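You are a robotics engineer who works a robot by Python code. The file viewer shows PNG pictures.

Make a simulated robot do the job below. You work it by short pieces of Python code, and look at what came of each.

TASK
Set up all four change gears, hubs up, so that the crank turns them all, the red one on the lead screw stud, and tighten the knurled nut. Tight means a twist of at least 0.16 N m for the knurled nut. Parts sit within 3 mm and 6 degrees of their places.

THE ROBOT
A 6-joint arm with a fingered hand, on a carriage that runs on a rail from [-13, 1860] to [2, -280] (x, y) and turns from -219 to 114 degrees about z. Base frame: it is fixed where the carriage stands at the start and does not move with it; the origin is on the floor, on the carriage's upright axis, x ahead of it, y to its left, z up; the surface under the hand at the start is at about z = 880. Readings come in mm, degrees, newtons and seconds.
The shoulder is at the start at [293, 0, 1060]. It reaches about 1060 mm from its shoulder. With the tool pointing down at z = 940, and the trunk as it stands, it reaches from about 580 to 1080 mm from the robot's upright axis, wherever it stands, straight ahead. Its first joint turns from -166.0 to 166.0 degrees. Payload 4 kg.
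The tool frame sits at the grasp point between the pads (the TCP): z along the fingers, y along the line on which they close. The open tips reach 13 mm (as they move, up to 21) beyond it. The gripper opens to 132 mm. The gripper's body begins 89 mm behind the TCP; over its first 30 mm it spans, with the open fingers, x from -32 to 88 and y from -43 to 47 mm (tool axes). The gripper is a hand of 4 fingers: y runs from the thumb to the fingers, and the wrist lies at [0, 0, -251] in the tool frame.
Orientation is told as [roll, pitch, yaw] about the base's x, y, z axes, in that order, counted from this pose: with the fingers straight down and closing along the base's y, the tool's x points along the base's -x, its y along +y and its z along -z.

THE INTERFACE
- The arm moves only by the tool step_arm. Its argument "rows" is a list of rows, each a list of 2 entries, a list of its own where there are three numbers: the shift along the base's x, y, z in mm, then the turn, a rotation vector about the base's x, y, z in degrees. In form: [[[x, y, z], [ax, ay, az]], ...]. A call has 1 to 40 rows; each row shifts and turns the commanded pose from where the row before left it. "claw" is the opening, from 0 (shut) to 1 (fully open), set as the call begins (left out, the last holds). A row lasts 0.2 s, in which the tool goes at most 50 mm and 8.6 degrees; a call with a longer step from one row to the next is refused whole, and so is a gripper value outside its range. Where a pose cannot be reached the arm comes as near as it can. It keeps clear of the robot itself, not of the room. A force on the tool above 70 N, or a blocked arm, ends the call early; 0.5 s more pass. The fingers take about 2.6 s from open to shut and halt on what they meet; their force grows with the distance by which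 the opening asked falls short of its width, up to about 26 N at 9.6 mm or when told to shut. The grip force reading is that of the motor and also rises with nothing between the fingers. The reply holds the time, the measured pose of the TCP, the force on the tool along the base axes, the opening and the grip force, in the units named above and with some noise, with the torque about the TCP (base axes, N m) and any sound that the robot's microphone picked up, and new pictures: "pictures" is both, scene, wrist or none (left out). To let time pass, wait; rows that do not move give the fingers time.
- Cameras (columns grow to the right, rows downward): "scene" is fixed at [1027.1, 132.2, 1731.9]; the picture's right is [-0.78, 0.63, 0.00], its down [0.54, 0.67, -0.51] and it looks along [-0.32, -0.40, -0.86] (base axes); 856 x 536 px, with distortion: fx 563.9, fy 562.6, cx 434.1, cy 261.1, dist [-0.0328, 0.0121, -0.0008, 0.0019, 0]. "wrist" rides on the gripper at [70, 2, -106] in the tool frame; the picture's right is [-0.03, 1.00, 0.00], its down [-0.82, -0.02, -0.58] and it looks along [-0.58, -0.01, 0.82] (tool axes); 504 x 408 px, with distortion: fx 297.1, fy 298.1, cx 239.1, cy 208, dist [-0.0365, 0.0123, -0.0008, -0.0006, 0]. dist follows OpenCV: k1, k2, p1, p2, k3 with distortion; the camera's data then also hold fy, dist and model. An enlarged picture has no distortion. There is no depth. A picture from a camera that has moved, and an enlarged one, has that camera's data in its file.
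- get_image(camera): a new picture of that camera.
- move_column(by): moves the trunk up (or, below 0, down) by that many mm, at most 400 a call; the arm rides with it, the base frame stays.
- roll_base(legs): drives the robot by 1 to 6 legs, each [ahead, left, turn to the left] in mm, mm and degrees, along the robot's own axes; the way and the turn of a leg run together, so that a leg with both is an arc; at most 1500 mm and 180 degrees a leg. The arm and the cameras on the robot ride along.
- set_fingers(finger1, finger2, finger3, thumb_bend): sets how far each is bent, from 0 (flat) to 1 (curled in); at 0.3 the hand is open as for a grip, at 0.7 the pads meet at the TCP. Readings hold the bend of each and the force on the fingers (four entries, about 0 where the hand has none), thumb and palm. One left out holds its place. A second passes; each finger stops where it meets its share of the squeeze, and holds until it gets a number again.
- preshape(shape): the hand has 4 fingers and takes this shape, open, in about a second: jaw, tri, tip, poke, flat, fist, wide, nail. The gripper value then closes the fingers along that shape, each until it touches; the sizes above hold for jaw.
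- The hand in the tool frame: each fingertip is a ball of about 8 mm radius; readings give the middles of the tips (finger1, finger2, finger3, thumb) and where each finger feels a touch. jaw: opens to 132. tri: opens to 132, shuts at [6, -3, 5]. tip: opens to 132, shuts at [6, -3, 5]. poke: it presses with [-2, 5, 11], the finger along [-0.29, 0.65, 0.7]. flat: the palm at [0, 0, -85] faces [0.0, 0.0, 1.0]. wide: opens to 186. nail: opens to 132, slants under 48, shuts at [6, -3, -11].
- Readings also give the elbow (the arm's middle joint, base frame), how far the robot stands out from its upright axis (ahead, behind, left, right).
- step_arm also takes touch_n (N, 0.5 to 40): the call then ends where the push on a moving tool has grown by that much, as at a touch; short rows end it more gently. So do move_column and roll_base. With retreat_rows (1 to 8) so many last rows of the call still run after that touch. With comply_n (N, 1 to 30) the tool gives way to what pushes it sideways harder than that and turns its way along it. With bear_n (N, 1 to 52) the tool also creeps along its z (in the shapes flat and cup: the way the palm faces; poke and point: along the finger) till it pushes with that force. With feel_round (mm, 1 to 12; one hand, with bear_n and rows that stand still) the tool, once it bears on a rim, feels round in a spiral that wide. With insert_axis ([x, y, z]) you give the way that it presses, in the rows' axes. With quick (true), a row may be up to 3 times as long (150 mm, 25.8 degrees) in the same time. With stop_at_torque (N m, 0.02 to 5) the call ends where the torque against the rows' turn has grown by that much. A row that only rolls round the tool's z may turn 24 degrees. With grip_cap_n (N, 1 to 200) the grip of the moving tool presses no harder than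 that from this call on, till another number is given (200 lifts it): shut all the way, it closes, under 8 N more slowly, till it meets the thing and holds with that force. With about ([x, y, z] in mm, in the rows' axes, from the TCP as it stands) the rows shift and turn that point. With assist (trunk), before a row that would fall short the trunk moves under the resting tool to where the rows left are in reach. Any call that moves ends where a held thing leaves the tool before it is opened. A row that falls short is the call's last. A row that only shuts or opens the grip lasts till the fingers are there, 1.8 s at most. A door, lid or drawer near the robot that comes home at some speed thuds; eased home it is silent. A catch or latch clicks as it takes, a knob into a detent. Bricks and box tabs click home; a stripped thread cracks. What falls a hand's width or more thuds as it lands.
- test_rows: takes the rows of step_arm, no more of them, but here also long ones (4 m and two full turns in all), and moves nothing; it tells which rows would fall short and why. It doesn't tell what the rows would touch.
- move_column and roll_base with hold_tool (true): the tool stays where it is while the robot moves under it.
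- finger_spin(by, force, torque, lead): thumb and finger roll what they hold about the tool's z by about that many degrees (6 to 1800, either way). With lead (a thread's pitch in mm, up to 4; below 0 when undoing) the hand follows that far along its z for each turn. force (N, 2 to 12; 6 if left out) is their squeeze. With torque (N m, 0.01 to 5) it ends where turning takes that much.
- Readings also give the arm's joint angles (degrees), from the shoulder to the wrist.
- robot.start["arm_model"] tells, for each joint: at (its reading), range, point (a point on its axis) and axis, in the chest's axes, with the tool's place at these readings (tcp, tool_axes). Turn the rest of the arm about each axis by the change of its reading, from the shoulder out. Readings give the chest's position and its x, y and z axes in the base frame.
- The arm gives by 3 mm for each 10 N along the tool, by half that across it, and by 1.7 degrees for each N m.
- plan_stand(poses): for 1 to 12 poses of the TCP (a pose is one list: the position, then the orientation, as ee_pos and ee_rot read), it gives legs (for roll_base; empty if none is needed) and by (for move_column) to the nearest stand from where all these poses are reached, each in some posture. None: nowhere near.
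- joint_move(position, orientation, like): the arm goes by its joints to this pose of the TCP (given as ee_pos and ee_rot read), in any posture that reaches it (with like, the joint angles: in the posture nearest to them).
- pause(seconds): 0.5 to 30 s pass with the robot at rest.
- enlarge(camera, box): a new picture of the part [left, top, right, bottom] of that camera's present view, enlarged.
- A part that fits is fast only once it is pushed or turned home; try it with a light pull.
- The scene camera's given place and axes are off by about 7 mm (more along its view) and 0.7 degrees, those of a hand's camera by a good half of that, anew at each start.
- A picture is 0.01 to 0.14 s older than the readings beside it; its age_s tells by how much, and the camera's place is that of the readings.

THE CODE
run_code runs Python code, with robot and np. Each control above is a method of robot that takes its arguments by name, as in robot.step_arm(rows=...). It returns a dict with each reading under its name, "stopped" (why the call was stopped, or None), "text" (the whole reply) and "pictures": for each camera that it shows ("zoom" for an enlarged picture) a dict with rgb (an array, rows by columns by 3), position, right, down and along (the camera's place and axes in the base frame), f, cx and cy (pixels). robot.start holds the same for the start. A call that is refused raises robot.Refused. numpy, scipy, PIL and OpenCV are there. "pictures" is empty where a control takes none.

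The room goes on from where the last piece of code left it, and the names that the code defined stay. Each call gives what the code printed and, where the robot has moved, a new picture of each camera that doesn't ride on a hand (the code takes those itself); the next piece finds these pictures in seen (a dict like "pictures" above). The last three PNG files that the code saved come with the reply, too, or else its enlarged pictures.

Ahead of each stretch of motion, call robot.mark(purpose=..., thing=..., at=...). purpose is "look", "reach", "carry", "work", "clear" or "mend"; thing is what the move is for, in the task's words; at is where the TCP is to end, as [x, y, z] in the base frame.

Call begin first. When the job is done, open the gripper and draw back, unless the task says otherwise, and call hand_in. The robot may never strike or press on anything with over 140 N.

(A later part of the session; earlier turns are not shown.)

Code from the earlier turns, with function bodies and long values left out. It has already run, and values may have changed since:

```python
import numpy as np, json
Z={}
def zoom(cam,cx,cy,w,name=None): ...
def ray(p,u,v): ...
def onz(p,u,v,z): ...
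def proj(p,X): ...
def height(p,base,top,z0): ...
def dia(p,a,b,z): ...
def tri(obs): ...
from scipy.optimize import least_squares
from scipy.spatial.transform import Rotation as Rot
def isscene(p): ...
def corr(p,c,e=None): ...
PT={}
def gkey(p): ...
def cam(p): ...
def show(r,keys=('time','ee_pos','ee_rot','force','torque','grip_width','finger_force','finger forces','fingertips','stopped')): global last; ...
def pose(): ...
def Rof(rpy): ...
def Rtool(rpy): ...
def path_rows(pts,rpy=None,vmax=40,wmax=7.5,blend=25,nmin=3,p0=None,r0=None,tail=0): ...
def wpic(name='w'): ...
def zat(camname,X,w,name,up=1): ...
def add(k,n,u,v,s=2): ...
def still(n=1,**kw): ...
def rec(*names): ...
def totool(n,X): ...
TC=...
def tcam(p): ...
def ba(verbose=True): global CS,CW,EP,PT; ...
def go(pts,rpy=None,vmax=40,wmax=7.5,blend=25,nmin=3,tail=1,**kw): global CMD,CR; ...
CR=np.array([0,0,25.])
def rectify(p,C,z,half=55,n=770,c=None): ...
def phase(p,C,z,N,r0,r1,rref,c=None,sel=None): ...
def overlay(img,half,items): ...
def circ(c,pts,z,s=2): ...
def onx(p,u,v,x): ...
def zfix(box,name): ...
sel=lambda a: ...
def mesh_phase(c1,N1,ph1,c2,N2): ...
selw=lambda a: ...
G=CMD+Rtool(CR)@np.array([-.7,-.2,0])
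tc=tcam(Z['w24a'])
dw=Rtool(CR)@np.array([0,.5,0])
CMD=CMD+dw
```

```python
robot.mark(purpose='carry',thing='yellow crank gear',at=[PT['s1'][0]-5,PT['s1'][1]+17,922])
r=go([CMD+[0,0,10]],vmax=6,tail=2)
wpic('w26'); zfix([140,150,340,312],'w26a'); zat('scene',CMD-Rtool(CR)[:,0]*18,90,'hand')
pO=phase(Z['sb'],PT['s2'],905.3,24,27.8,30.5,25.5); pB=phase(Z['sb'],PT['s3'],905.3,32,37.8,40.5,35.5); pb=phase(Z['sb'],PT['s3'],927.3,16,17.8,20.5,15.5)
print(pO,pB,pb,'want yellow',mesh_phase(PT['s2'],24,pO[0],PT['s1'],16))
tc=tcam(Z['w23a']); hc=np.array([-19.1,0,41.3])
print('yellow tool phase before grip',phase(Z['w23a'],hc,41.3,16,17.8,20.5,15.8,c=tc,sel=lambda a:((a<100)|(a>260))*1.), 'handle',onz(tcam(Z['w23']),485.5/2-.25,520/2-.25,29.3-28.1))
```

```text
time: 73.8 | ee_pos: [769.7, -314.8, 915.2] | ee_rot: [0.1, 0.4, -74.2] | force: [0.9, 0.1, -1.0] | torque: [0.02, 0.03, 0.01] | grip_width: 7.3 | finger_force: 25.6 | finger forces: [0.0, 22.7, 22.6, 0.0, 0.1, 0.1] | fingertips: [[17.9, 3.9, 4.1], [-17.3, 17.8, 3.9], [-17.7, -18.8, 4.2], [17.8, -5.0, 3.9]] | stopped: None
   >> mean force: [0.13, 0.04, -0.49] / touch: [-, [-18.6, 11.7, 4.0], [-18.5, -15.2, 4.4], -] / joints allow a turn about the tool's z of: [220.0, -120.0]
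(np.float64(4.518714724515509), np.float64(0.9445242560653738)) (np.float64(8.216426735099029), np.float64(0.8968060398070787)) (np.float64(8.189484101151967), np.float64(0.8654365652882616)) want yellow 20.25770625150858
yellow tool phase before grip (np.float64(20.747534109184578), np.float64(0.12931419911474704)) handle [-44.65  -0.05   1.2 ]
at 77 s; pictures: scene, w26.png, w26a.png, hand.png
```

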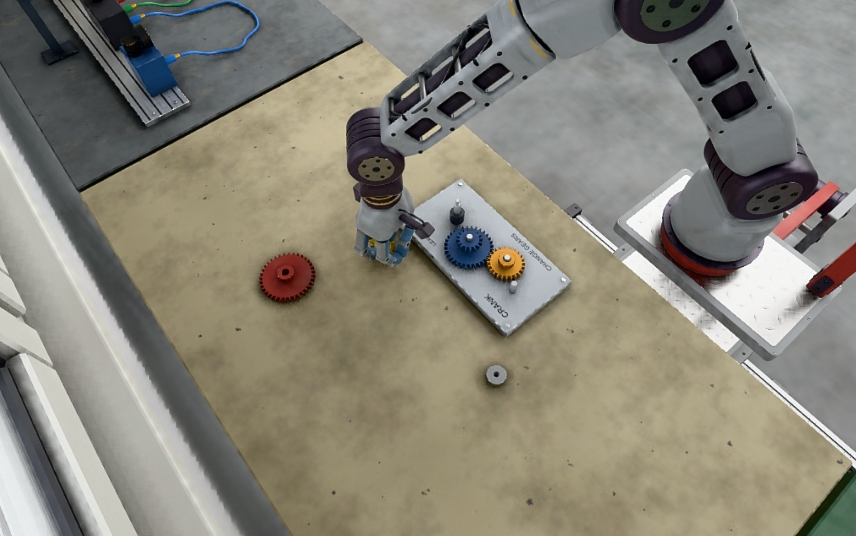

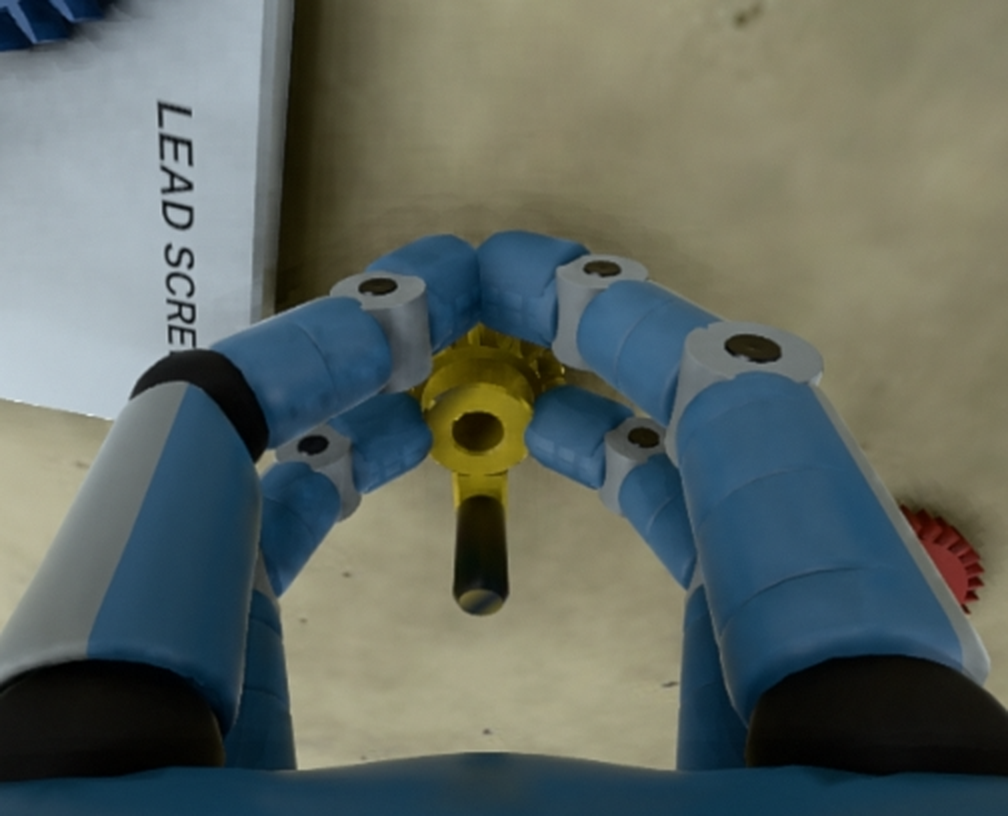

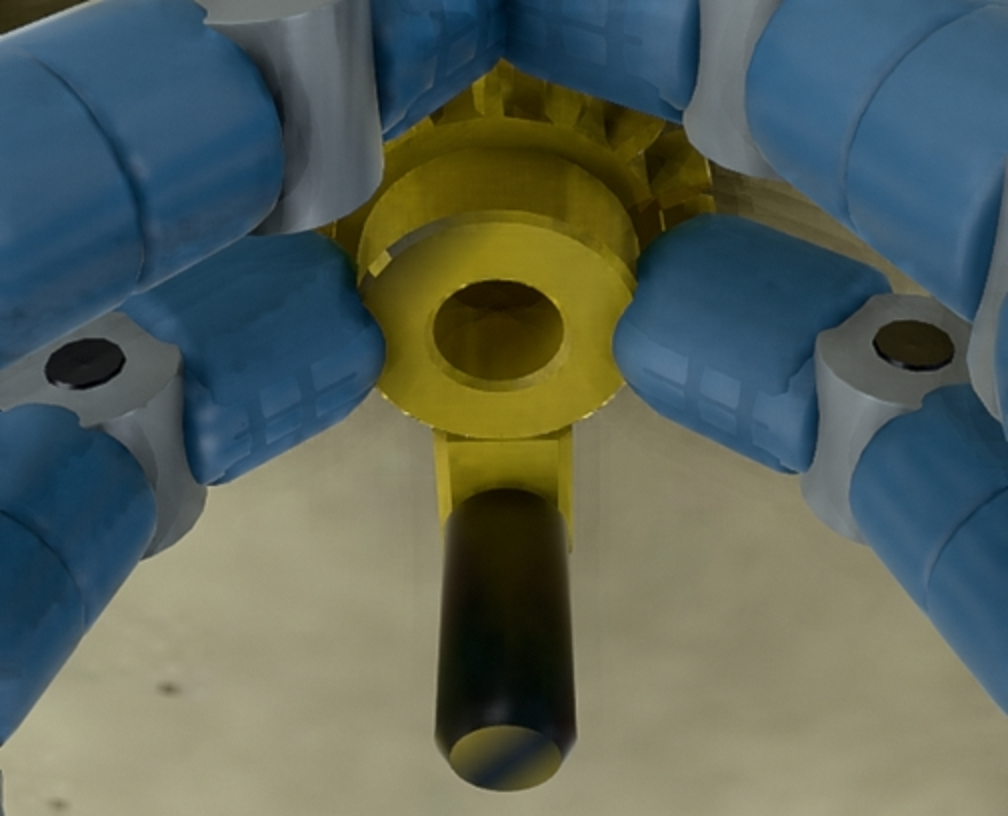

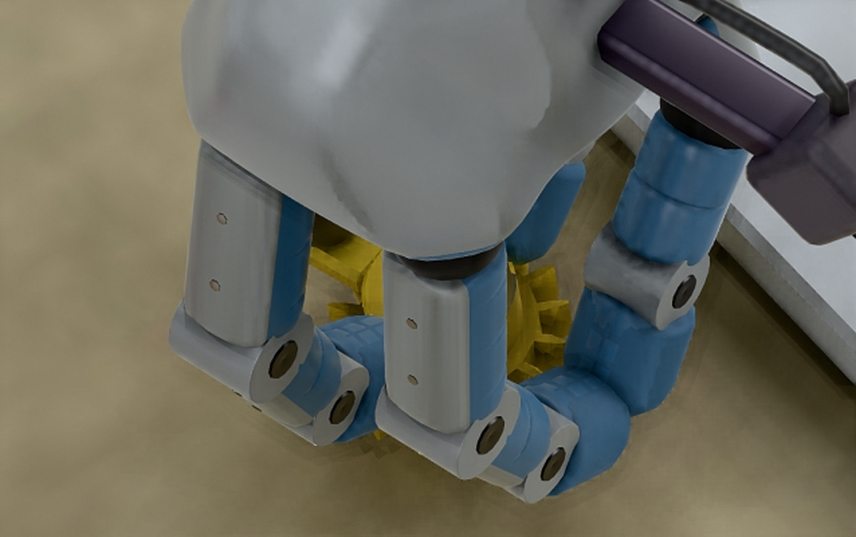

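```python
def fitpose(c,circs,points,x0,fix_tilt=False):
    # part frame: origin hub top centre, z like the tool's (down); circs: (R,dz,[(u,v)..]); points: (xyz,(u,v))
    o=np.array(c['position'])
    def f(x):
        Rm=Rot.from_rotvec(np.radians([0,0,x[5]] if fix_tilt else x[3:6])).as_matrix(); r=[]
        for R,dz,pts in circs:
            for u,v in pts:
                d=Rm.T@ray(c,(u+.5)/2-.5,(v+.5)/2-.5); oo=Rm.T@(o-x[:3]); X=oo+d*(dz-oo[2])/d[2]; r.append((np.hypot(X[0],X[1])-R)/.1)
        for P,(u,v) in points: r+=list(proj(c,x[:3]+Rm@np.array(P))[0]-((u+.5)/2-.5,(v+.5)/2-.5))
        r+=list(np.array(x[3:6])/50)
        return np.array(r)
    s=least_squares(f,np.r_[x0,0,0,0.]); return s.x,s.fun[:-3]
c24=[(7.03,0,[(438,473),(601,469),(519,536),(519,404)]),(14,.7,[(517,325),(357,460),(682,455)]),(13.3,0,[(517,339),(520,590)]),(14,12,[(516,263)]),(16.875,12,[(513,229)])]
print(*fitpose(tcam(Z['w24a']),c24,[],[-18,0,5]))
c26=[(7.03,0,[(427,335),(572,333),(499,392),(499,278)]),(14,.7,[(499,210)]),(13.3,0,[(499,223),(499,438),(400,410),(600,406)]),(14,12,[(497,146)]),(16.875,12,[(492,116)])]
print(*fitpose(tcam(Z['w26a']),c26,[],[-18,0,5]))
print(*fitpose(tcam(Z['w26a']),c26,[((-25.7,0,-28.1),(505.5,758))],[-18,0,5]))
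```

```text
[-18.62   0.6    5.47  -0.86  -0.85  -0.03] [-0.21 -0.13  0.19 -1.19  1.56  0.18  0.13 -0.53 -0.71 -2.41  2.04]
[-18.81  -1.14   3.7    1.07   2.56  -0.  ] [-1.46 -1.43 -0.41 -0.14  1.26 -1.02 -1.49  1.27  1.28 -2.37  2.25]
[-18.57  -1.14   3.36   1.12   2.71   1.64] [-1.65 -1.64 -0.71  0.07  1.35 -0.89 -1.8   0.85  0.88 -2.85  1.73 -0.03
 -1.75]
at 77 s; pictures: none, as the robot has not moved
```

```python
s1=PT['s1']; yaw=[0,-3.3,-70.2]; Rt=Rtool(yaw)
hub=np.array([-18.2,-1.4,3.6+11])   # middle of the bore, tool frame
T=s1-Rt@hub; T[2]=962
robot.mark(purpose='carry',thing='yellow crank gear',at=[T[0],T[1],918.5])
tx=Rtool([0,0,-70.2])[:,0]; H=T-tx*55
r=go([CMD+[-8,14,48],H],yaw,vmax=36,blend=35,tail=2)
wpic('w27'); zfix([140,150,340,312],'w27a'); zat('wrist',s1,110,'w27b')
for k in ('s1','s2','s3','scD','scC'): print(k,proj(cam(Z['w27']),PT[k])*2,proj(cam(Z['w27b']),PT[k])*2)
```

```text
time: 79.7 | ee_pos: [668.7, -162.8, 962.3] | ee_rot: [0.1, -3.1, -70.2] | force: [-0.5, 0.4, -0.7] | torque: [-0.02, 0.0, 0.0] | grip_width: 7.3 | finger_force: 25.7 | finger forces: [0.0, 22.6, 22.6, 0.1, 0.0, 0.1] | fingertips: [[17.9, 3.9, 4.1], [-17.3, 17.8, 3.9], [-17.7, -18.8, 4.2], [17.8, -5.0, 3.9]] | stopped: None
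   >> mean force: [-0.58, 0.64, -0.92] / touch: [-, [-18.5, 12.6, 3.7], [-17.6, -15.2, 4.3], -] / joints allow a turn about the tool's z of: [210.0, -130.0]
s1 [[472.37 149.94]] [[503.94 412.82]]
s2 [[332.71 283.83]] [[-128.54 1020.78]]
s3 [[375.28 502.42]] [[  64.95 2007.05]]
scD [[ 161.16 -201.6 ]] [[ -935.34 -1229.92]]
scC [[713.45  28.08]] [[1611.47 -157.01]]
at 83 s; pictures: scene, w27.png, w27a.png, w27b.png
```

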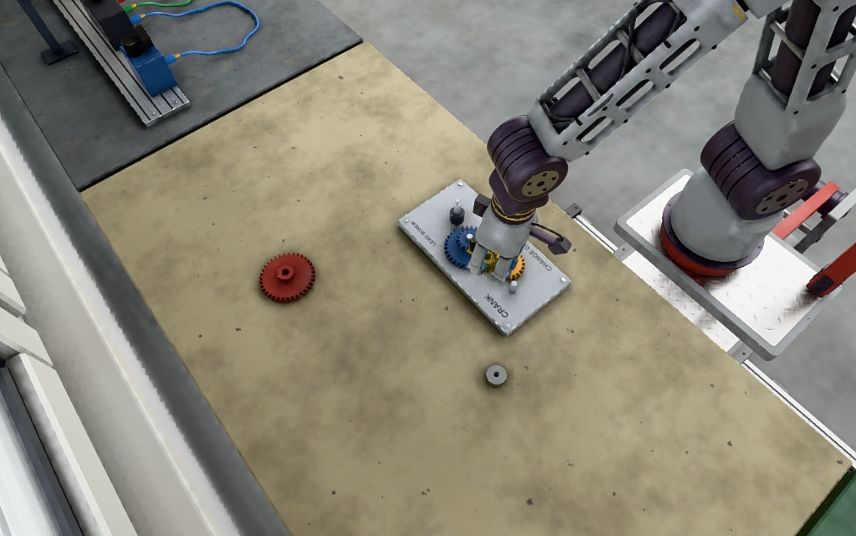

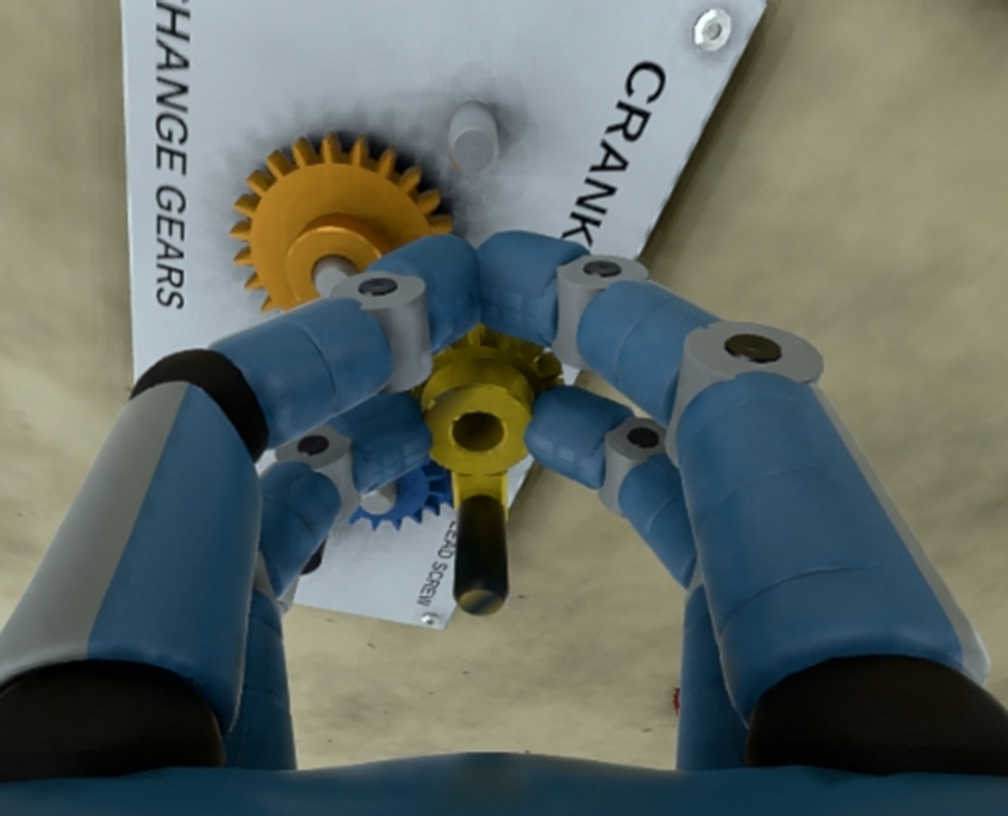

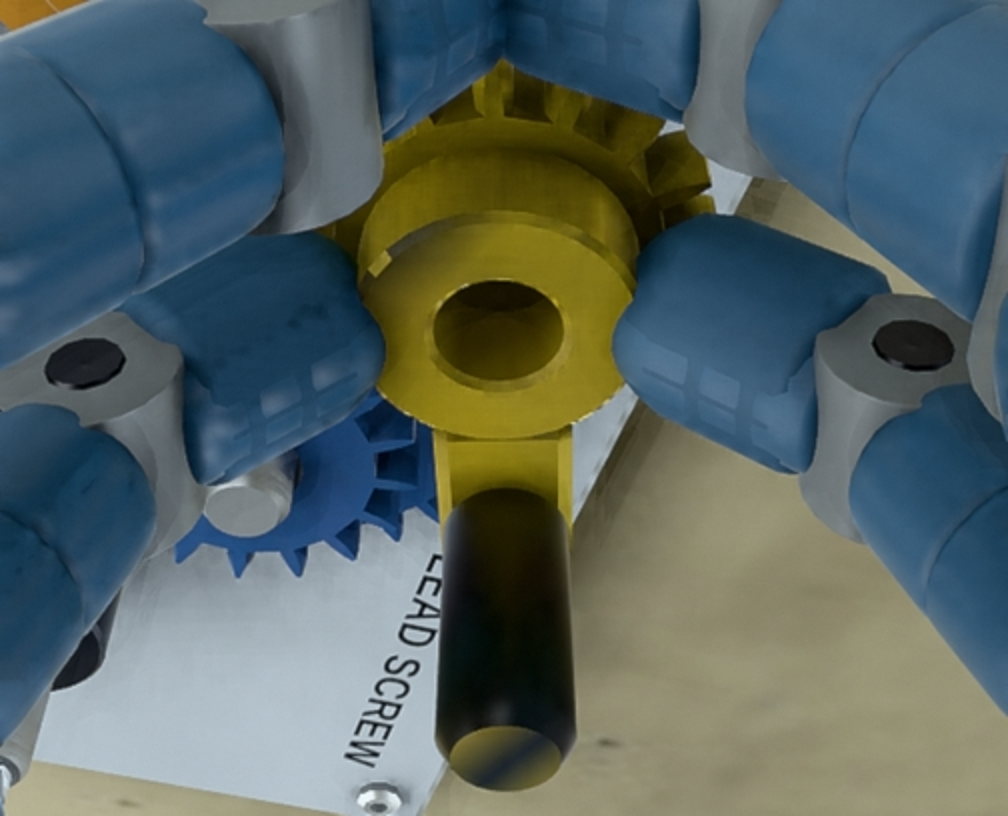

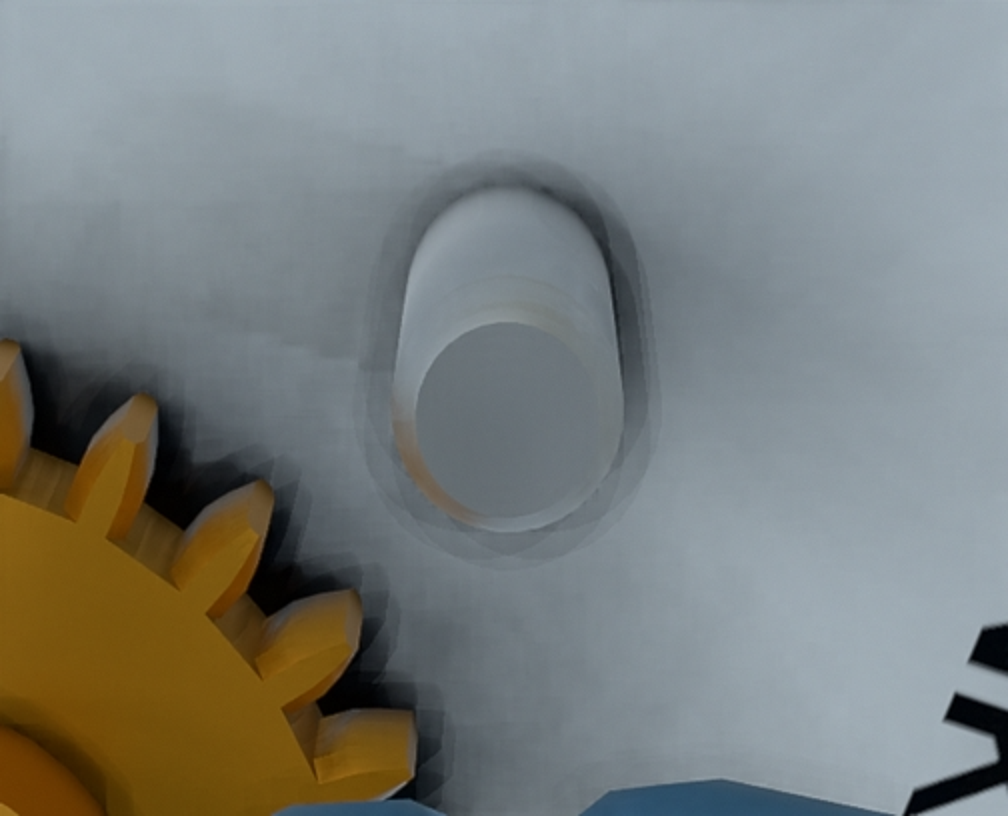

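```python
add('s1','w27b',508,420); add('s3','w27a',243,510); add('scB','w27a',379,801); add('scC','w27',712,30)
ba(False)
def tc2w(p):
    c=cam(p); A=np.array([c['right'],c['down'],c['along']]).T@np.array([TC['right'],TC['down'],TC['along']])
    return A,c['position']-A@TC['position']
A,o=tc2w(Z['w27'])
top=A@np.array([-18.75,-1.15,3.6])+o; ax=A@Rot.from_rotvec(np.radians([-.3,3.0,0])).as_matrix()[:,2]
print('top',top,'axis',np.round(ax,3),'tcp',o,CMD,'s1',PT['s1'])
hw=A@np.array([-1,0.012,0]); print('crank dir',np.degrees(np.arctan2(hw[1],hw[0]))%22.5)
print(phase(Z['w27'],PT['s2'],905.3,24,27.8,30.5,25.5,sel=lambda a:((a>50)&(a<200))*1.))
zat('scene',top,100,'hand'); print(proj(cam(Z['hand']),top))
```

```text
cost 26.6 CS [-1.44 -0.19  9.49 -0.11 -0.33  0.08] CW [-0.98  3.42  0.23  0.03  0.18  0.1 ]
top [ 674.02 -180.18  960.17] axis [ 0.01  0.   -1.  ] tcp [ 668.68 -161.99  962.74] [ 669.39 -162.85  962.  ] s1 [ 655.78 -129.65  922.81]
crank dir 20.501265019014113
(np.float64(4.407939950400186), np.float64(0.9268316453228972))
[[434.12 273.23]]
at 86 s; pictures: hand.png
```

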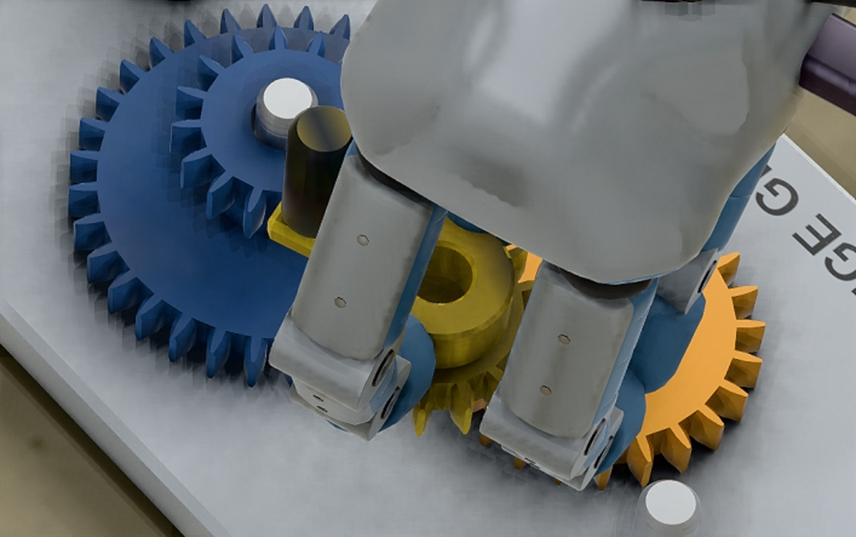

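```python
print(tri([(cam(Z['hand']),(438,275)),(cam(Z['w27a']),(499.5/2-.25,335/2-.25))]),tri([(cam(Z['hand']),(323,128)),(cam(Z['w27a']),(505.5/2-.25,758/2-.25))]))
T=CMD+np.array([-18.3,50.4,0])
robot.mark(purpose='carry',thing='yellow crank gear',at=[T[0],T[1],919])
r=go([[T[0],T[1],958],[T[0],T[1],950.5]],vmax=18,blend=5,tail=1)
r=go([[T[0],T[1],917.5]],vmax=4,touch_n=7,tail=0)
print(CMD)
wpic('w28'); zfix([140,150,340,312],'w28a'); zat('scene',PT['s1'],110,'hand');
```

```text
(array([ 673.7 , -179.63,  960.46]), array([0.3, 0.3])) (array([ 682.25, -204.36,  988.94]), array([0.15, 0.15]))
time: 87.9 | ee_pos: [650.4, -111.0, 951.2] | ee_rot: [0.1, -3.2, -70.2] | force: [-0.7, -0.3, -0.9] | torque: [0.01, -0.01, -0.02] | grip_width: 7.3 | finger_force: 26.3 | finger forces: [0.1, 22.6, 22.5, 0.0, 0.0, 0.0] | fingertips: [[17.9, 3.9, 4.1], [-17.3, 17.8, 3.9], [-17.7, -18.8, 4.2], [17.8, -5.0, 3.9]] | stopped: None
   >> touch: [-, [-17.7, 12.4, 4.9], [-18.4, -14.9, 4.4], -] / joints allow a turn about the tool's z of: [200.0, -140.0]
time: 90.5 | ee_pos: [650.9, -112.8, 930.9] | ee_rot: [0.0, -3.2, -70.2] | force: [-1.4, -2.8, -1.0] | torque: [-0.01, 0.03, -0.05] | grip_width: 7.4 | finger_force: 26.1 | finger forces: [0.0, 23.2, 25.5, 0.0, 0.0, 0.0] | fingertips: [[17.9, 3.9, 4.1], [-17.3, 17.8, 3.9], [-18.5, -19.7, 4.2], [17.8, -5.0, 3.9]] | stopped: stopped in row 8: the force on the tool changed by as much as was asked; the commanded pose now lies on the row's line, as far along as the tool got
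   >> touch: [-, [-17.4, 12.2, 3.6], [-18.3, -14.6, 3.7], -] / joints allow a turn about the tool's z of: [200.0, -140.0] / stopped in row 8: the force on the tool changed by as much as was asked; the commanded pose now lies on the row's line, as far along as the tool got
[ 651.09 -112.45  930.91]
at 94 s; pictures: scene, w28.png, w28a.png, hand.png
```

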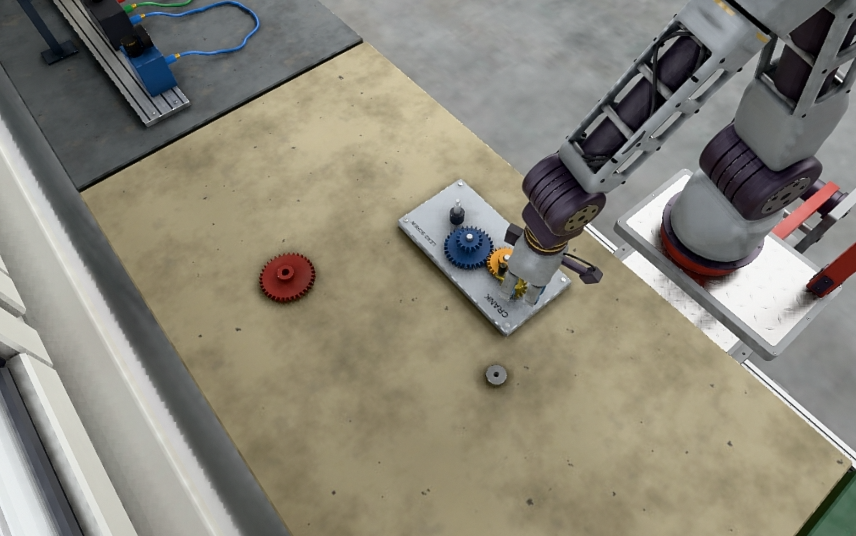

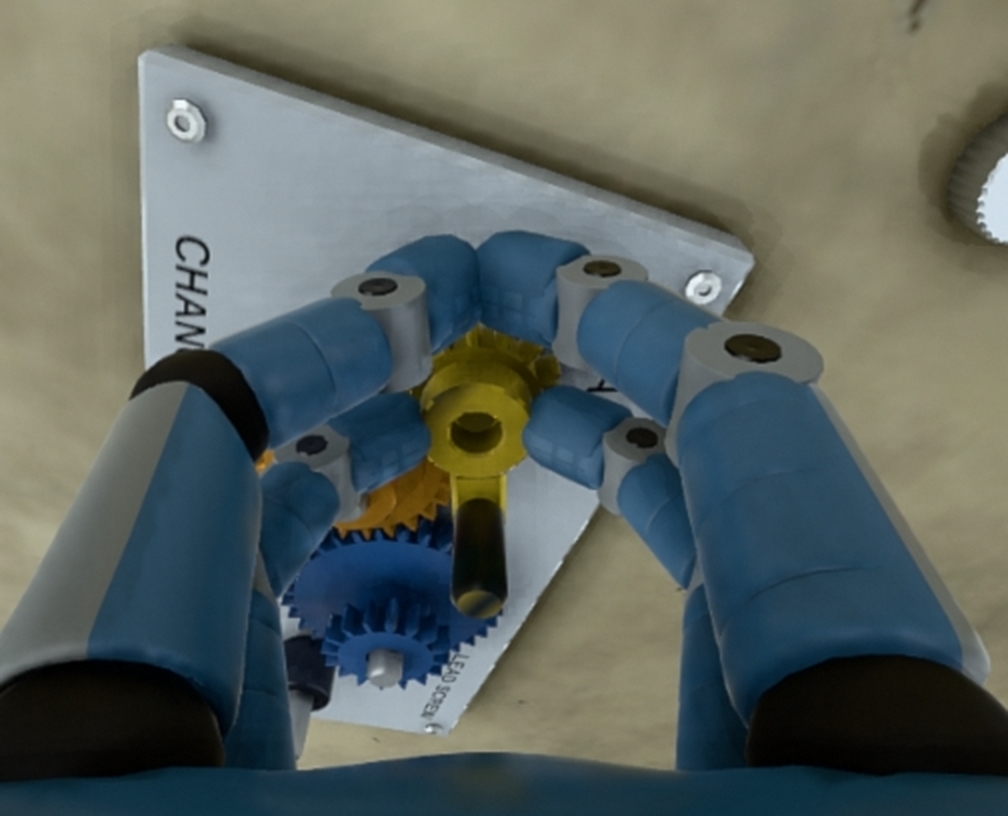

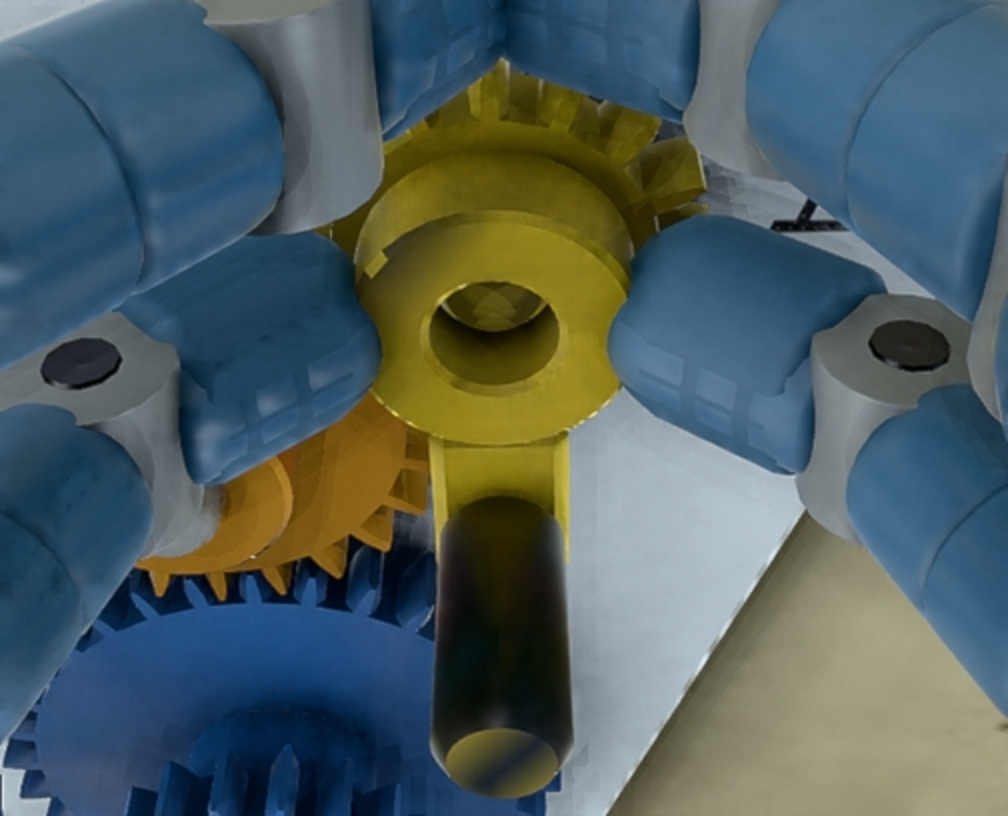

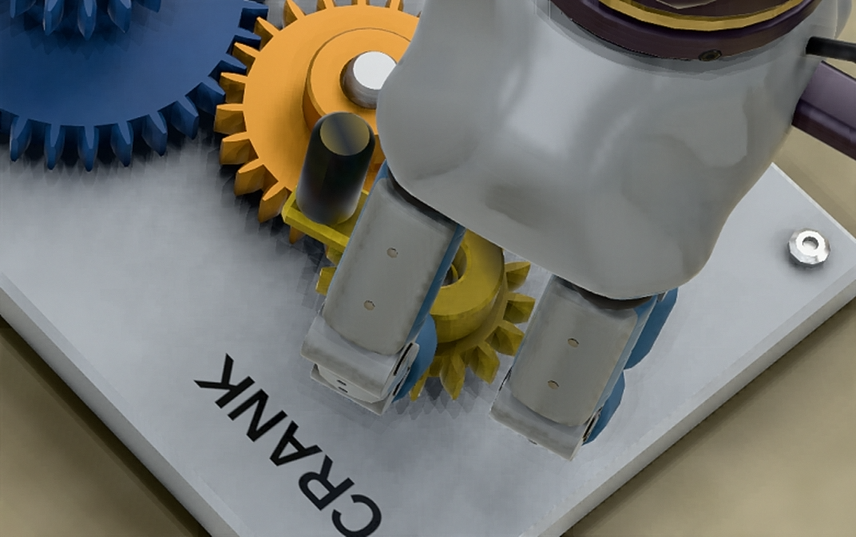

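```python
P=CMD+np.array([-.5,-.9,0])
r=go([[P[0],P[1],929.5],[P[0],P[1],917.5]],vmax=3,blend=1,touch_n=9,tail=0)
print(CMD)
wpic('w29'); zfix([140,150,340,312],'w29a'); zat('scene',PT['s1'],110,'hand');
```

```text
time: 97.6 | ee_pos: [651.5, -112.4, 918.3] | ee_rot: [0.0, -3.2, -70.1] | force: [-0.5, -0.6, 1.7] | torque: [-0.06, 0.04, 0.01] | grip_width: 7.4 | finger_force: 26.2 | finger forces: [0.1, 24.5, 24.4, 0.0, 0.1, 0.0] | fingertips: [[17.9, 3.9, 4.1], [-17.3, 17.8, 3.9], [-17.4, -18.8, 4.2], [17.8, -5.0, 3.9]] | stopped: None
   >> touch: [-, [-17.7, 12.3, 3.9], [-18.5, -14.8, 3.4], -] / joints allow a turn about the tool's z of: [200.0, -140.0]
[ 650.59 -113.35  917.5 ]
at 101 s; pictures: scene, w29.png, w29a.png, hand.png
```

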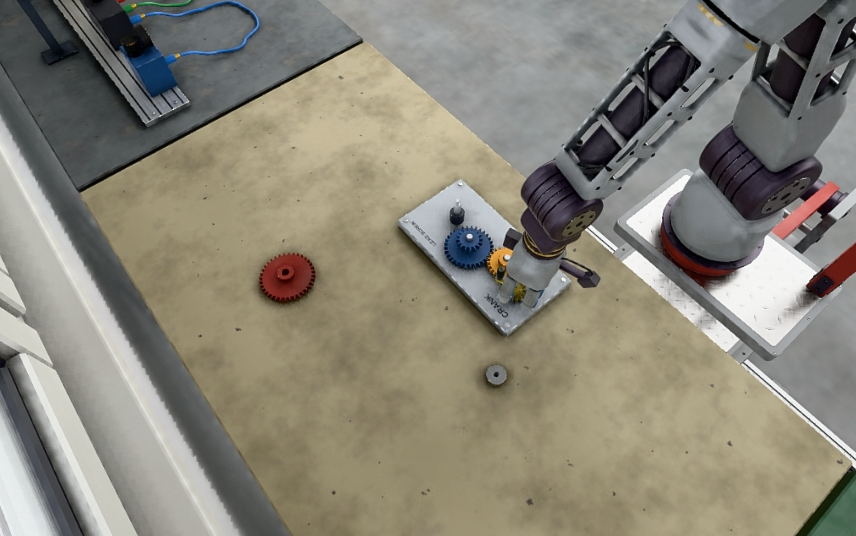

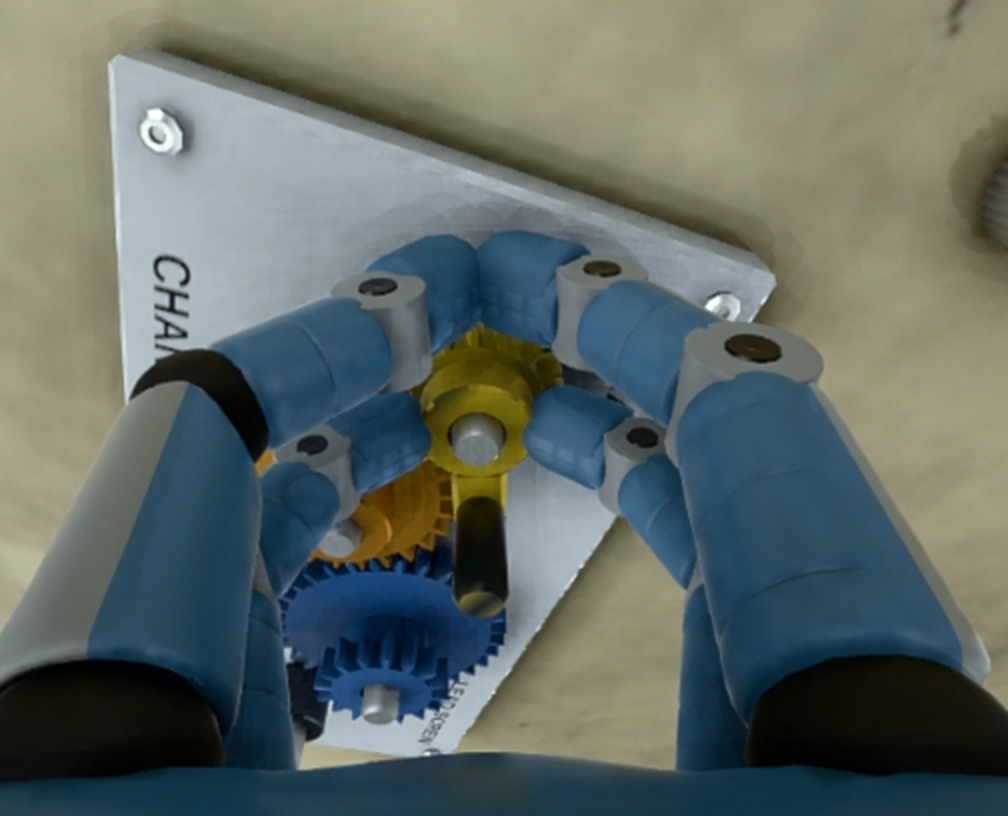

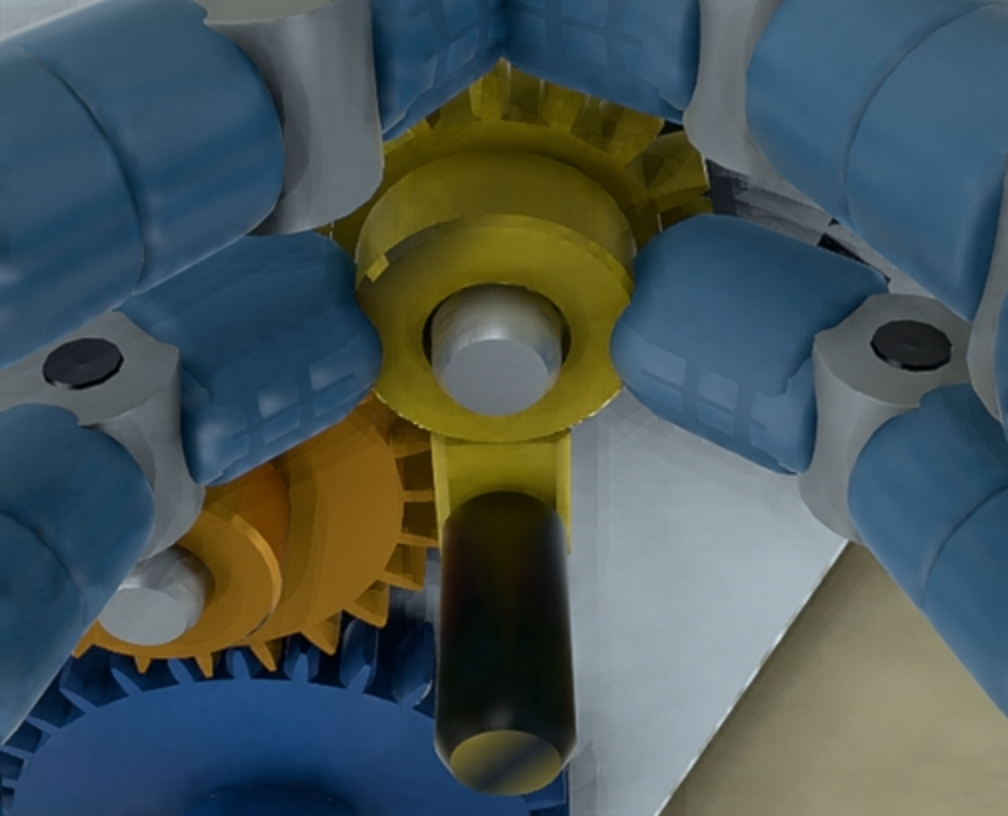

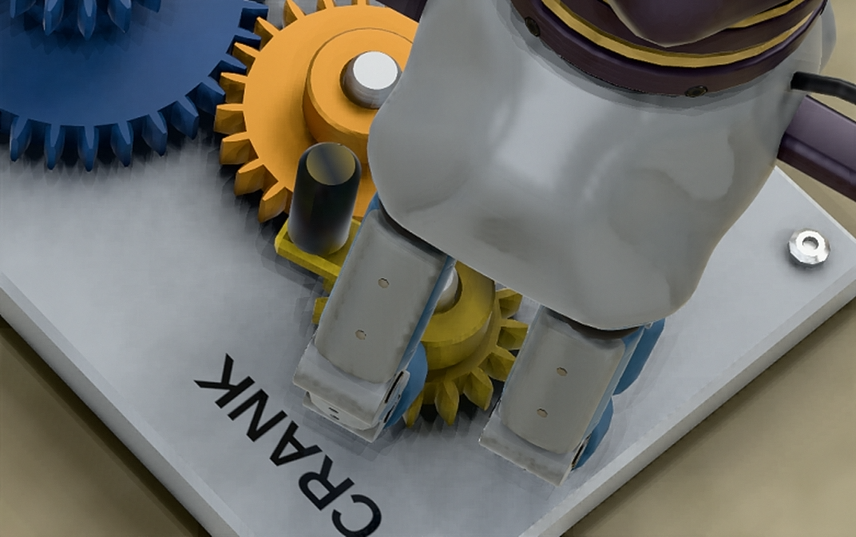

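```python
Rd=PT['red']; yaw=[0,0,-18]; tx=Rtool(yaw)[:,0]
G=np.array([Rd[0],Rd[1]-.3,905.5])-tx*17.6
pts=[CMD+[0,0,62],[G[0]-6,G[1]+6,968],[G[0],G[1],930]]
rows=path_rows(pts,yaw,p0=CMD,r0=CR)
t=robot.test_rows(rows=rows+[[[0,0,-27],[0,0,0]]])['text']; print(t)
assert 'every row is in reach' in t
robot.mark(purpose='clear',thing='yellow crank gear',at=[CMD[0],CMD[1],960])
r=go([CMD+[0,0,.8]],nmin=1,tail=1,claw=0.29)
r=go([CMD+[0,0,42]],vmax=24,nmin=2,tail=0)
robot.mark(purpose='reach',thing='red gear',at=list(G))
r=go([CMD+[8,-8,20],[G[0]-6,G[1]+6,968],[G[0],G[1],930]],yaw,vmax=46,blend=25,tail=2)
wpic('w30'); zat('wrist',Rd-[0,0,8],250,'w30a'); print(proj(cam(Z['w30a']),Rd)*2)
zat('scene',(PT['s2']+PT['s1'])/2-[0,0,12],110,'sb');
```

```text
every row is in reach
fingertips at the last pose, as now bent (base frame): [[931.0, -392.0, 900.0], [969.0, -391.0, 900.0], [958.0, -425.0, 900.0], [928.0, -401.0, 900.0]]
time: 104.4 | ee_pos: [650.5, -112.6, 919.0] | ee_rot: [0.0, -3.1, -70.3] | force: [0.4, -0.3, 0.0] | torque: [-0.03, -0.04, 0.04] | grip_width: 38.7 | finger_force: 0.0 | finger forces: [0.1, 0.1, 0.1, 0.0, 0.0, 0.0] | fingertips: [[18.5, 26.6, 5.3], [-18.2, 28.2, 4.5], [-17.9, -27.1, 5.6], [18.1, -27.2, 5.1]] | stopped: None
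   >> joints allow a turn about the tool's z of: [200.0, -140.0]
time: 105.2 | ee_pos: [650.7, -113.0, 963.3] | ee_rot: [-0.1, -3.1, -70.3] | force: [1.2, 0.1, 0.3] | torque: [-0.01, 0.02, -0.04] | grip_width: 38.7 | finger_force: 0.0 | finger forces: [0.0, 0.0, 0.0, 0.1, 0.0, 0.0] | fingertips: [[18.5, 26.6, 5.3], [-18.2, 28.2, 4.5], [-17.9, -27.1, 5.6], [18.1, -27.2, 5.1]] | stopped: None
   >> joints allow a turn about the tool's z of: [200.0, -140.0]
time: 108.3 | ee_pos: [946.0, -402.2, 932.9] | ee_rot: [0.0, 0.1, -18.3] | force: [0.2, -0.5, -0.7] | torque: [-0.01, -0.01, 0.01] | grip_width: 38.9 | finger_force: 0.1 | finger forces: [0.1, 0.0, 0.1, 0.0, 0.1, 0.0] | fingertips: [[18.5, 26.6, 5.3], [-18.2, 28.2, 4.5], [-17.9, -27.1, 5.6], [18.1, -27.2, 5.1]] | stopped: None
   >> mean force: [0.34, -0.06, -0.4] / joints allow a turn about the tool's z of: [270.0, -60.0]
[[505.27 435.76]]
at 108 s; pictures: scene, w30.png, w30a.png, sb.png
```

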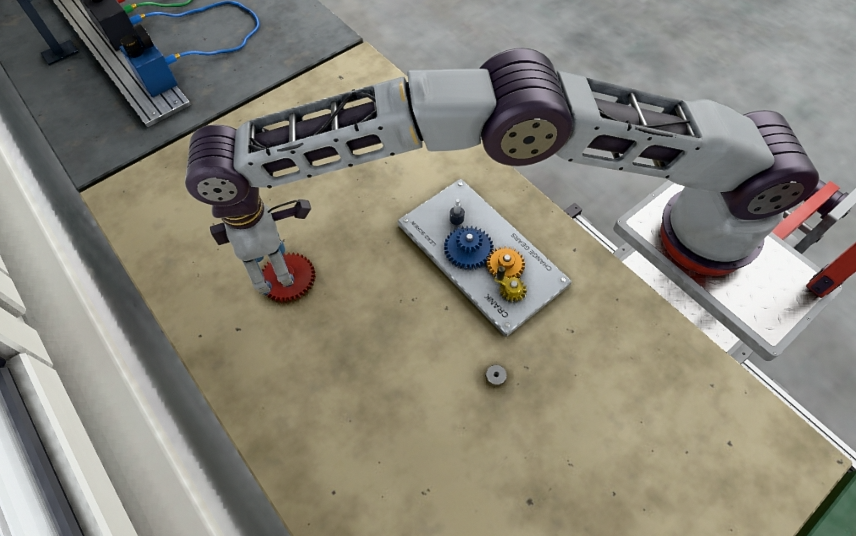

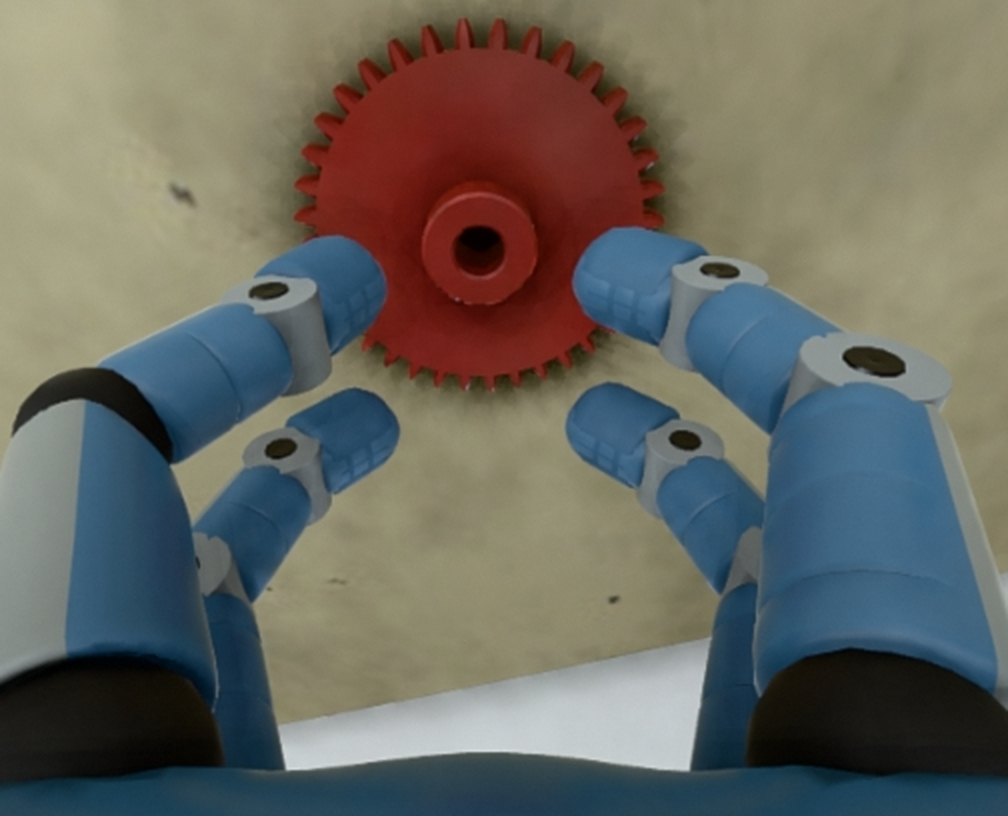

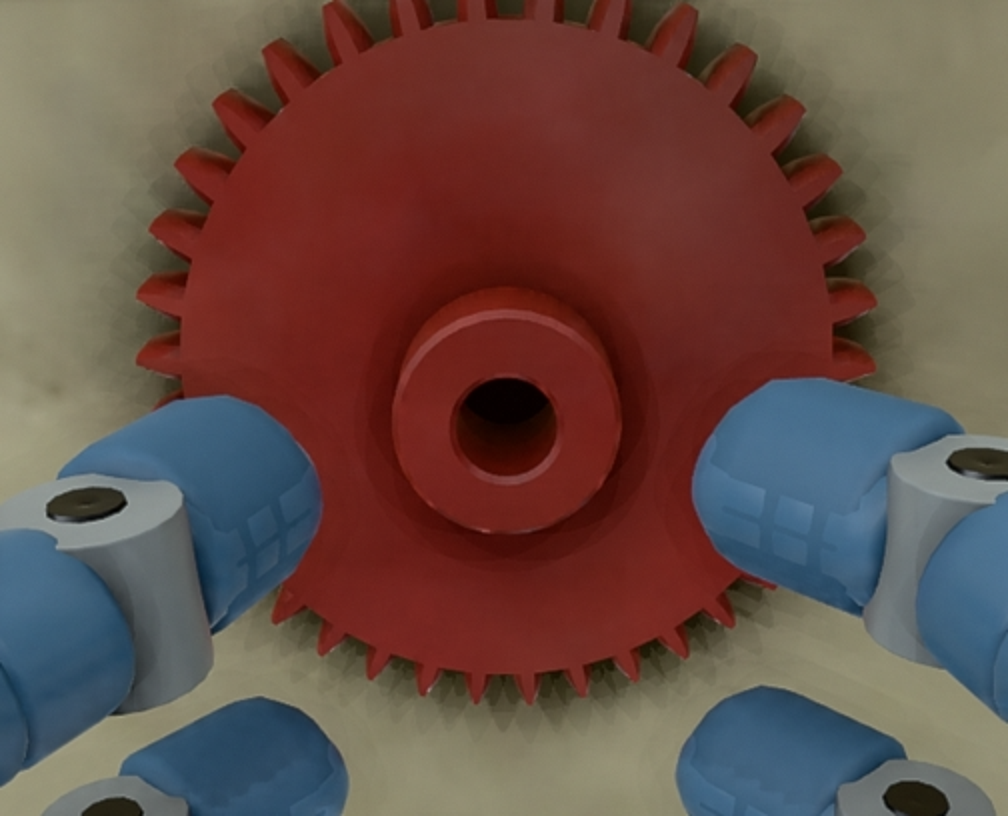

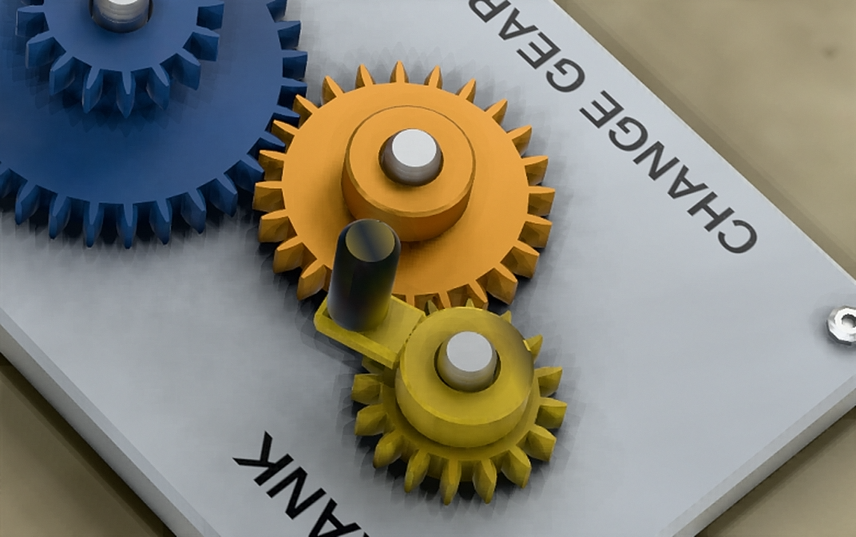

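```python
tc=tcam(Z['w30a'])
root=[(510,19),(181,340),(833,335),(503,674),(275,112),(745,108),(325,620),(700,612),(215,205),(803,205)]
for z in (40,41,42,43,44): print(z,circ(tc,root,z),circ(tc,[(448,430),(564,428),(506,373),(506,485)],z-12),circ(tc,[(391,422),(622,418),(506,309)],z-11.3))
print(Z['w30a']['position'][2]-930, cam(Z['w30a'])['position'][2]-Rd[2])
```

```text
40 (array([16.44,  0.36, 40.  ]), np.float64(41.26288927922349)) (array([16.45,  0.01, 28.  ]), np.float64(6.877478035810405)) (array([16.47,  0.08, 28.7 ]), np.float64(13.809051320634111))
41 (array([16.11,  0.36, 41.  ]), np.float64(41.53974164039399)) (array([16.09,  0.01, 29.  ]), np.float64(6.927662876708793)) (array([16.11,  0.08, 29.7 ]), np.float64(13.909303656826843))
42 (array([15.77,  0.36, 42.  ]), np.float64(41.81659400156449)) (array([15.73,  0.  , 30.  ]), np.float64(6.977847717607145)) (array([15.75,  0.07, 30.7 ]), np.float64(14.009555993019582))
43 (array([15.44,  0.36, 43.  ]), np.float64(42.093446362734994)) (array([15.37, -0.  , 31.  ]), np.float64(7.028032558505509)) (array([15.39,  0.07, 31.7 ]), np.float64(14.109808329212328))
44 (array([15.11,  0.36, 44.  ]), np.float64(42.37029872390551)) (array([15.01, -0.  , 32.  ]), np.float64(7.0782173994039)) (array([15.03,  0.07, 32.7 ]), np.float64(14.21006066540506))
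109.70000000000005 140.39299757544086
at 108 s; pictures: none, as the robot has not moved
```

```python
G=CMD+Rtool(CR)@np.array([15.7-17.6,0,0]); G[2]=904.4
robot.mark(purpose='reach',thing='red gear',at=list(G))
r=go([G+[0,0,14],G],vmax=12,blend=6,tail=1)
zfix([110,20,370,230],'w31a')
tc=tcam(Z['w31a']); print(proj(tc,[[17.6,0.1,4.7]])*2)
```

```text
time: 109.6 | ee_pos: [948.0, -402.7, 906.2] | ee_rot: [0.0, 0.1, -18.3] | force: [-0.4, 0.4, -0.5] | torque: [-0.02, 0.01, -0.02] | grip_width: 38.9 | finger_force: 0.0 | finger forces: [0.0, 0.0, 0.0, 0.0, 0.0, 0.1] | fingertips: [[18.5, 26.6, 5.3], [-18.2, 28.2, 4.5], [-17.9, -27.1, 5.6], [18.1, -27.2, 5.1]] | stopped: None
   >> joints allow a turn about the tool's z of: [270.0, -70.0]
[[502.92 484.46]]
at 110 s; pictures: scene, w31a.png
```

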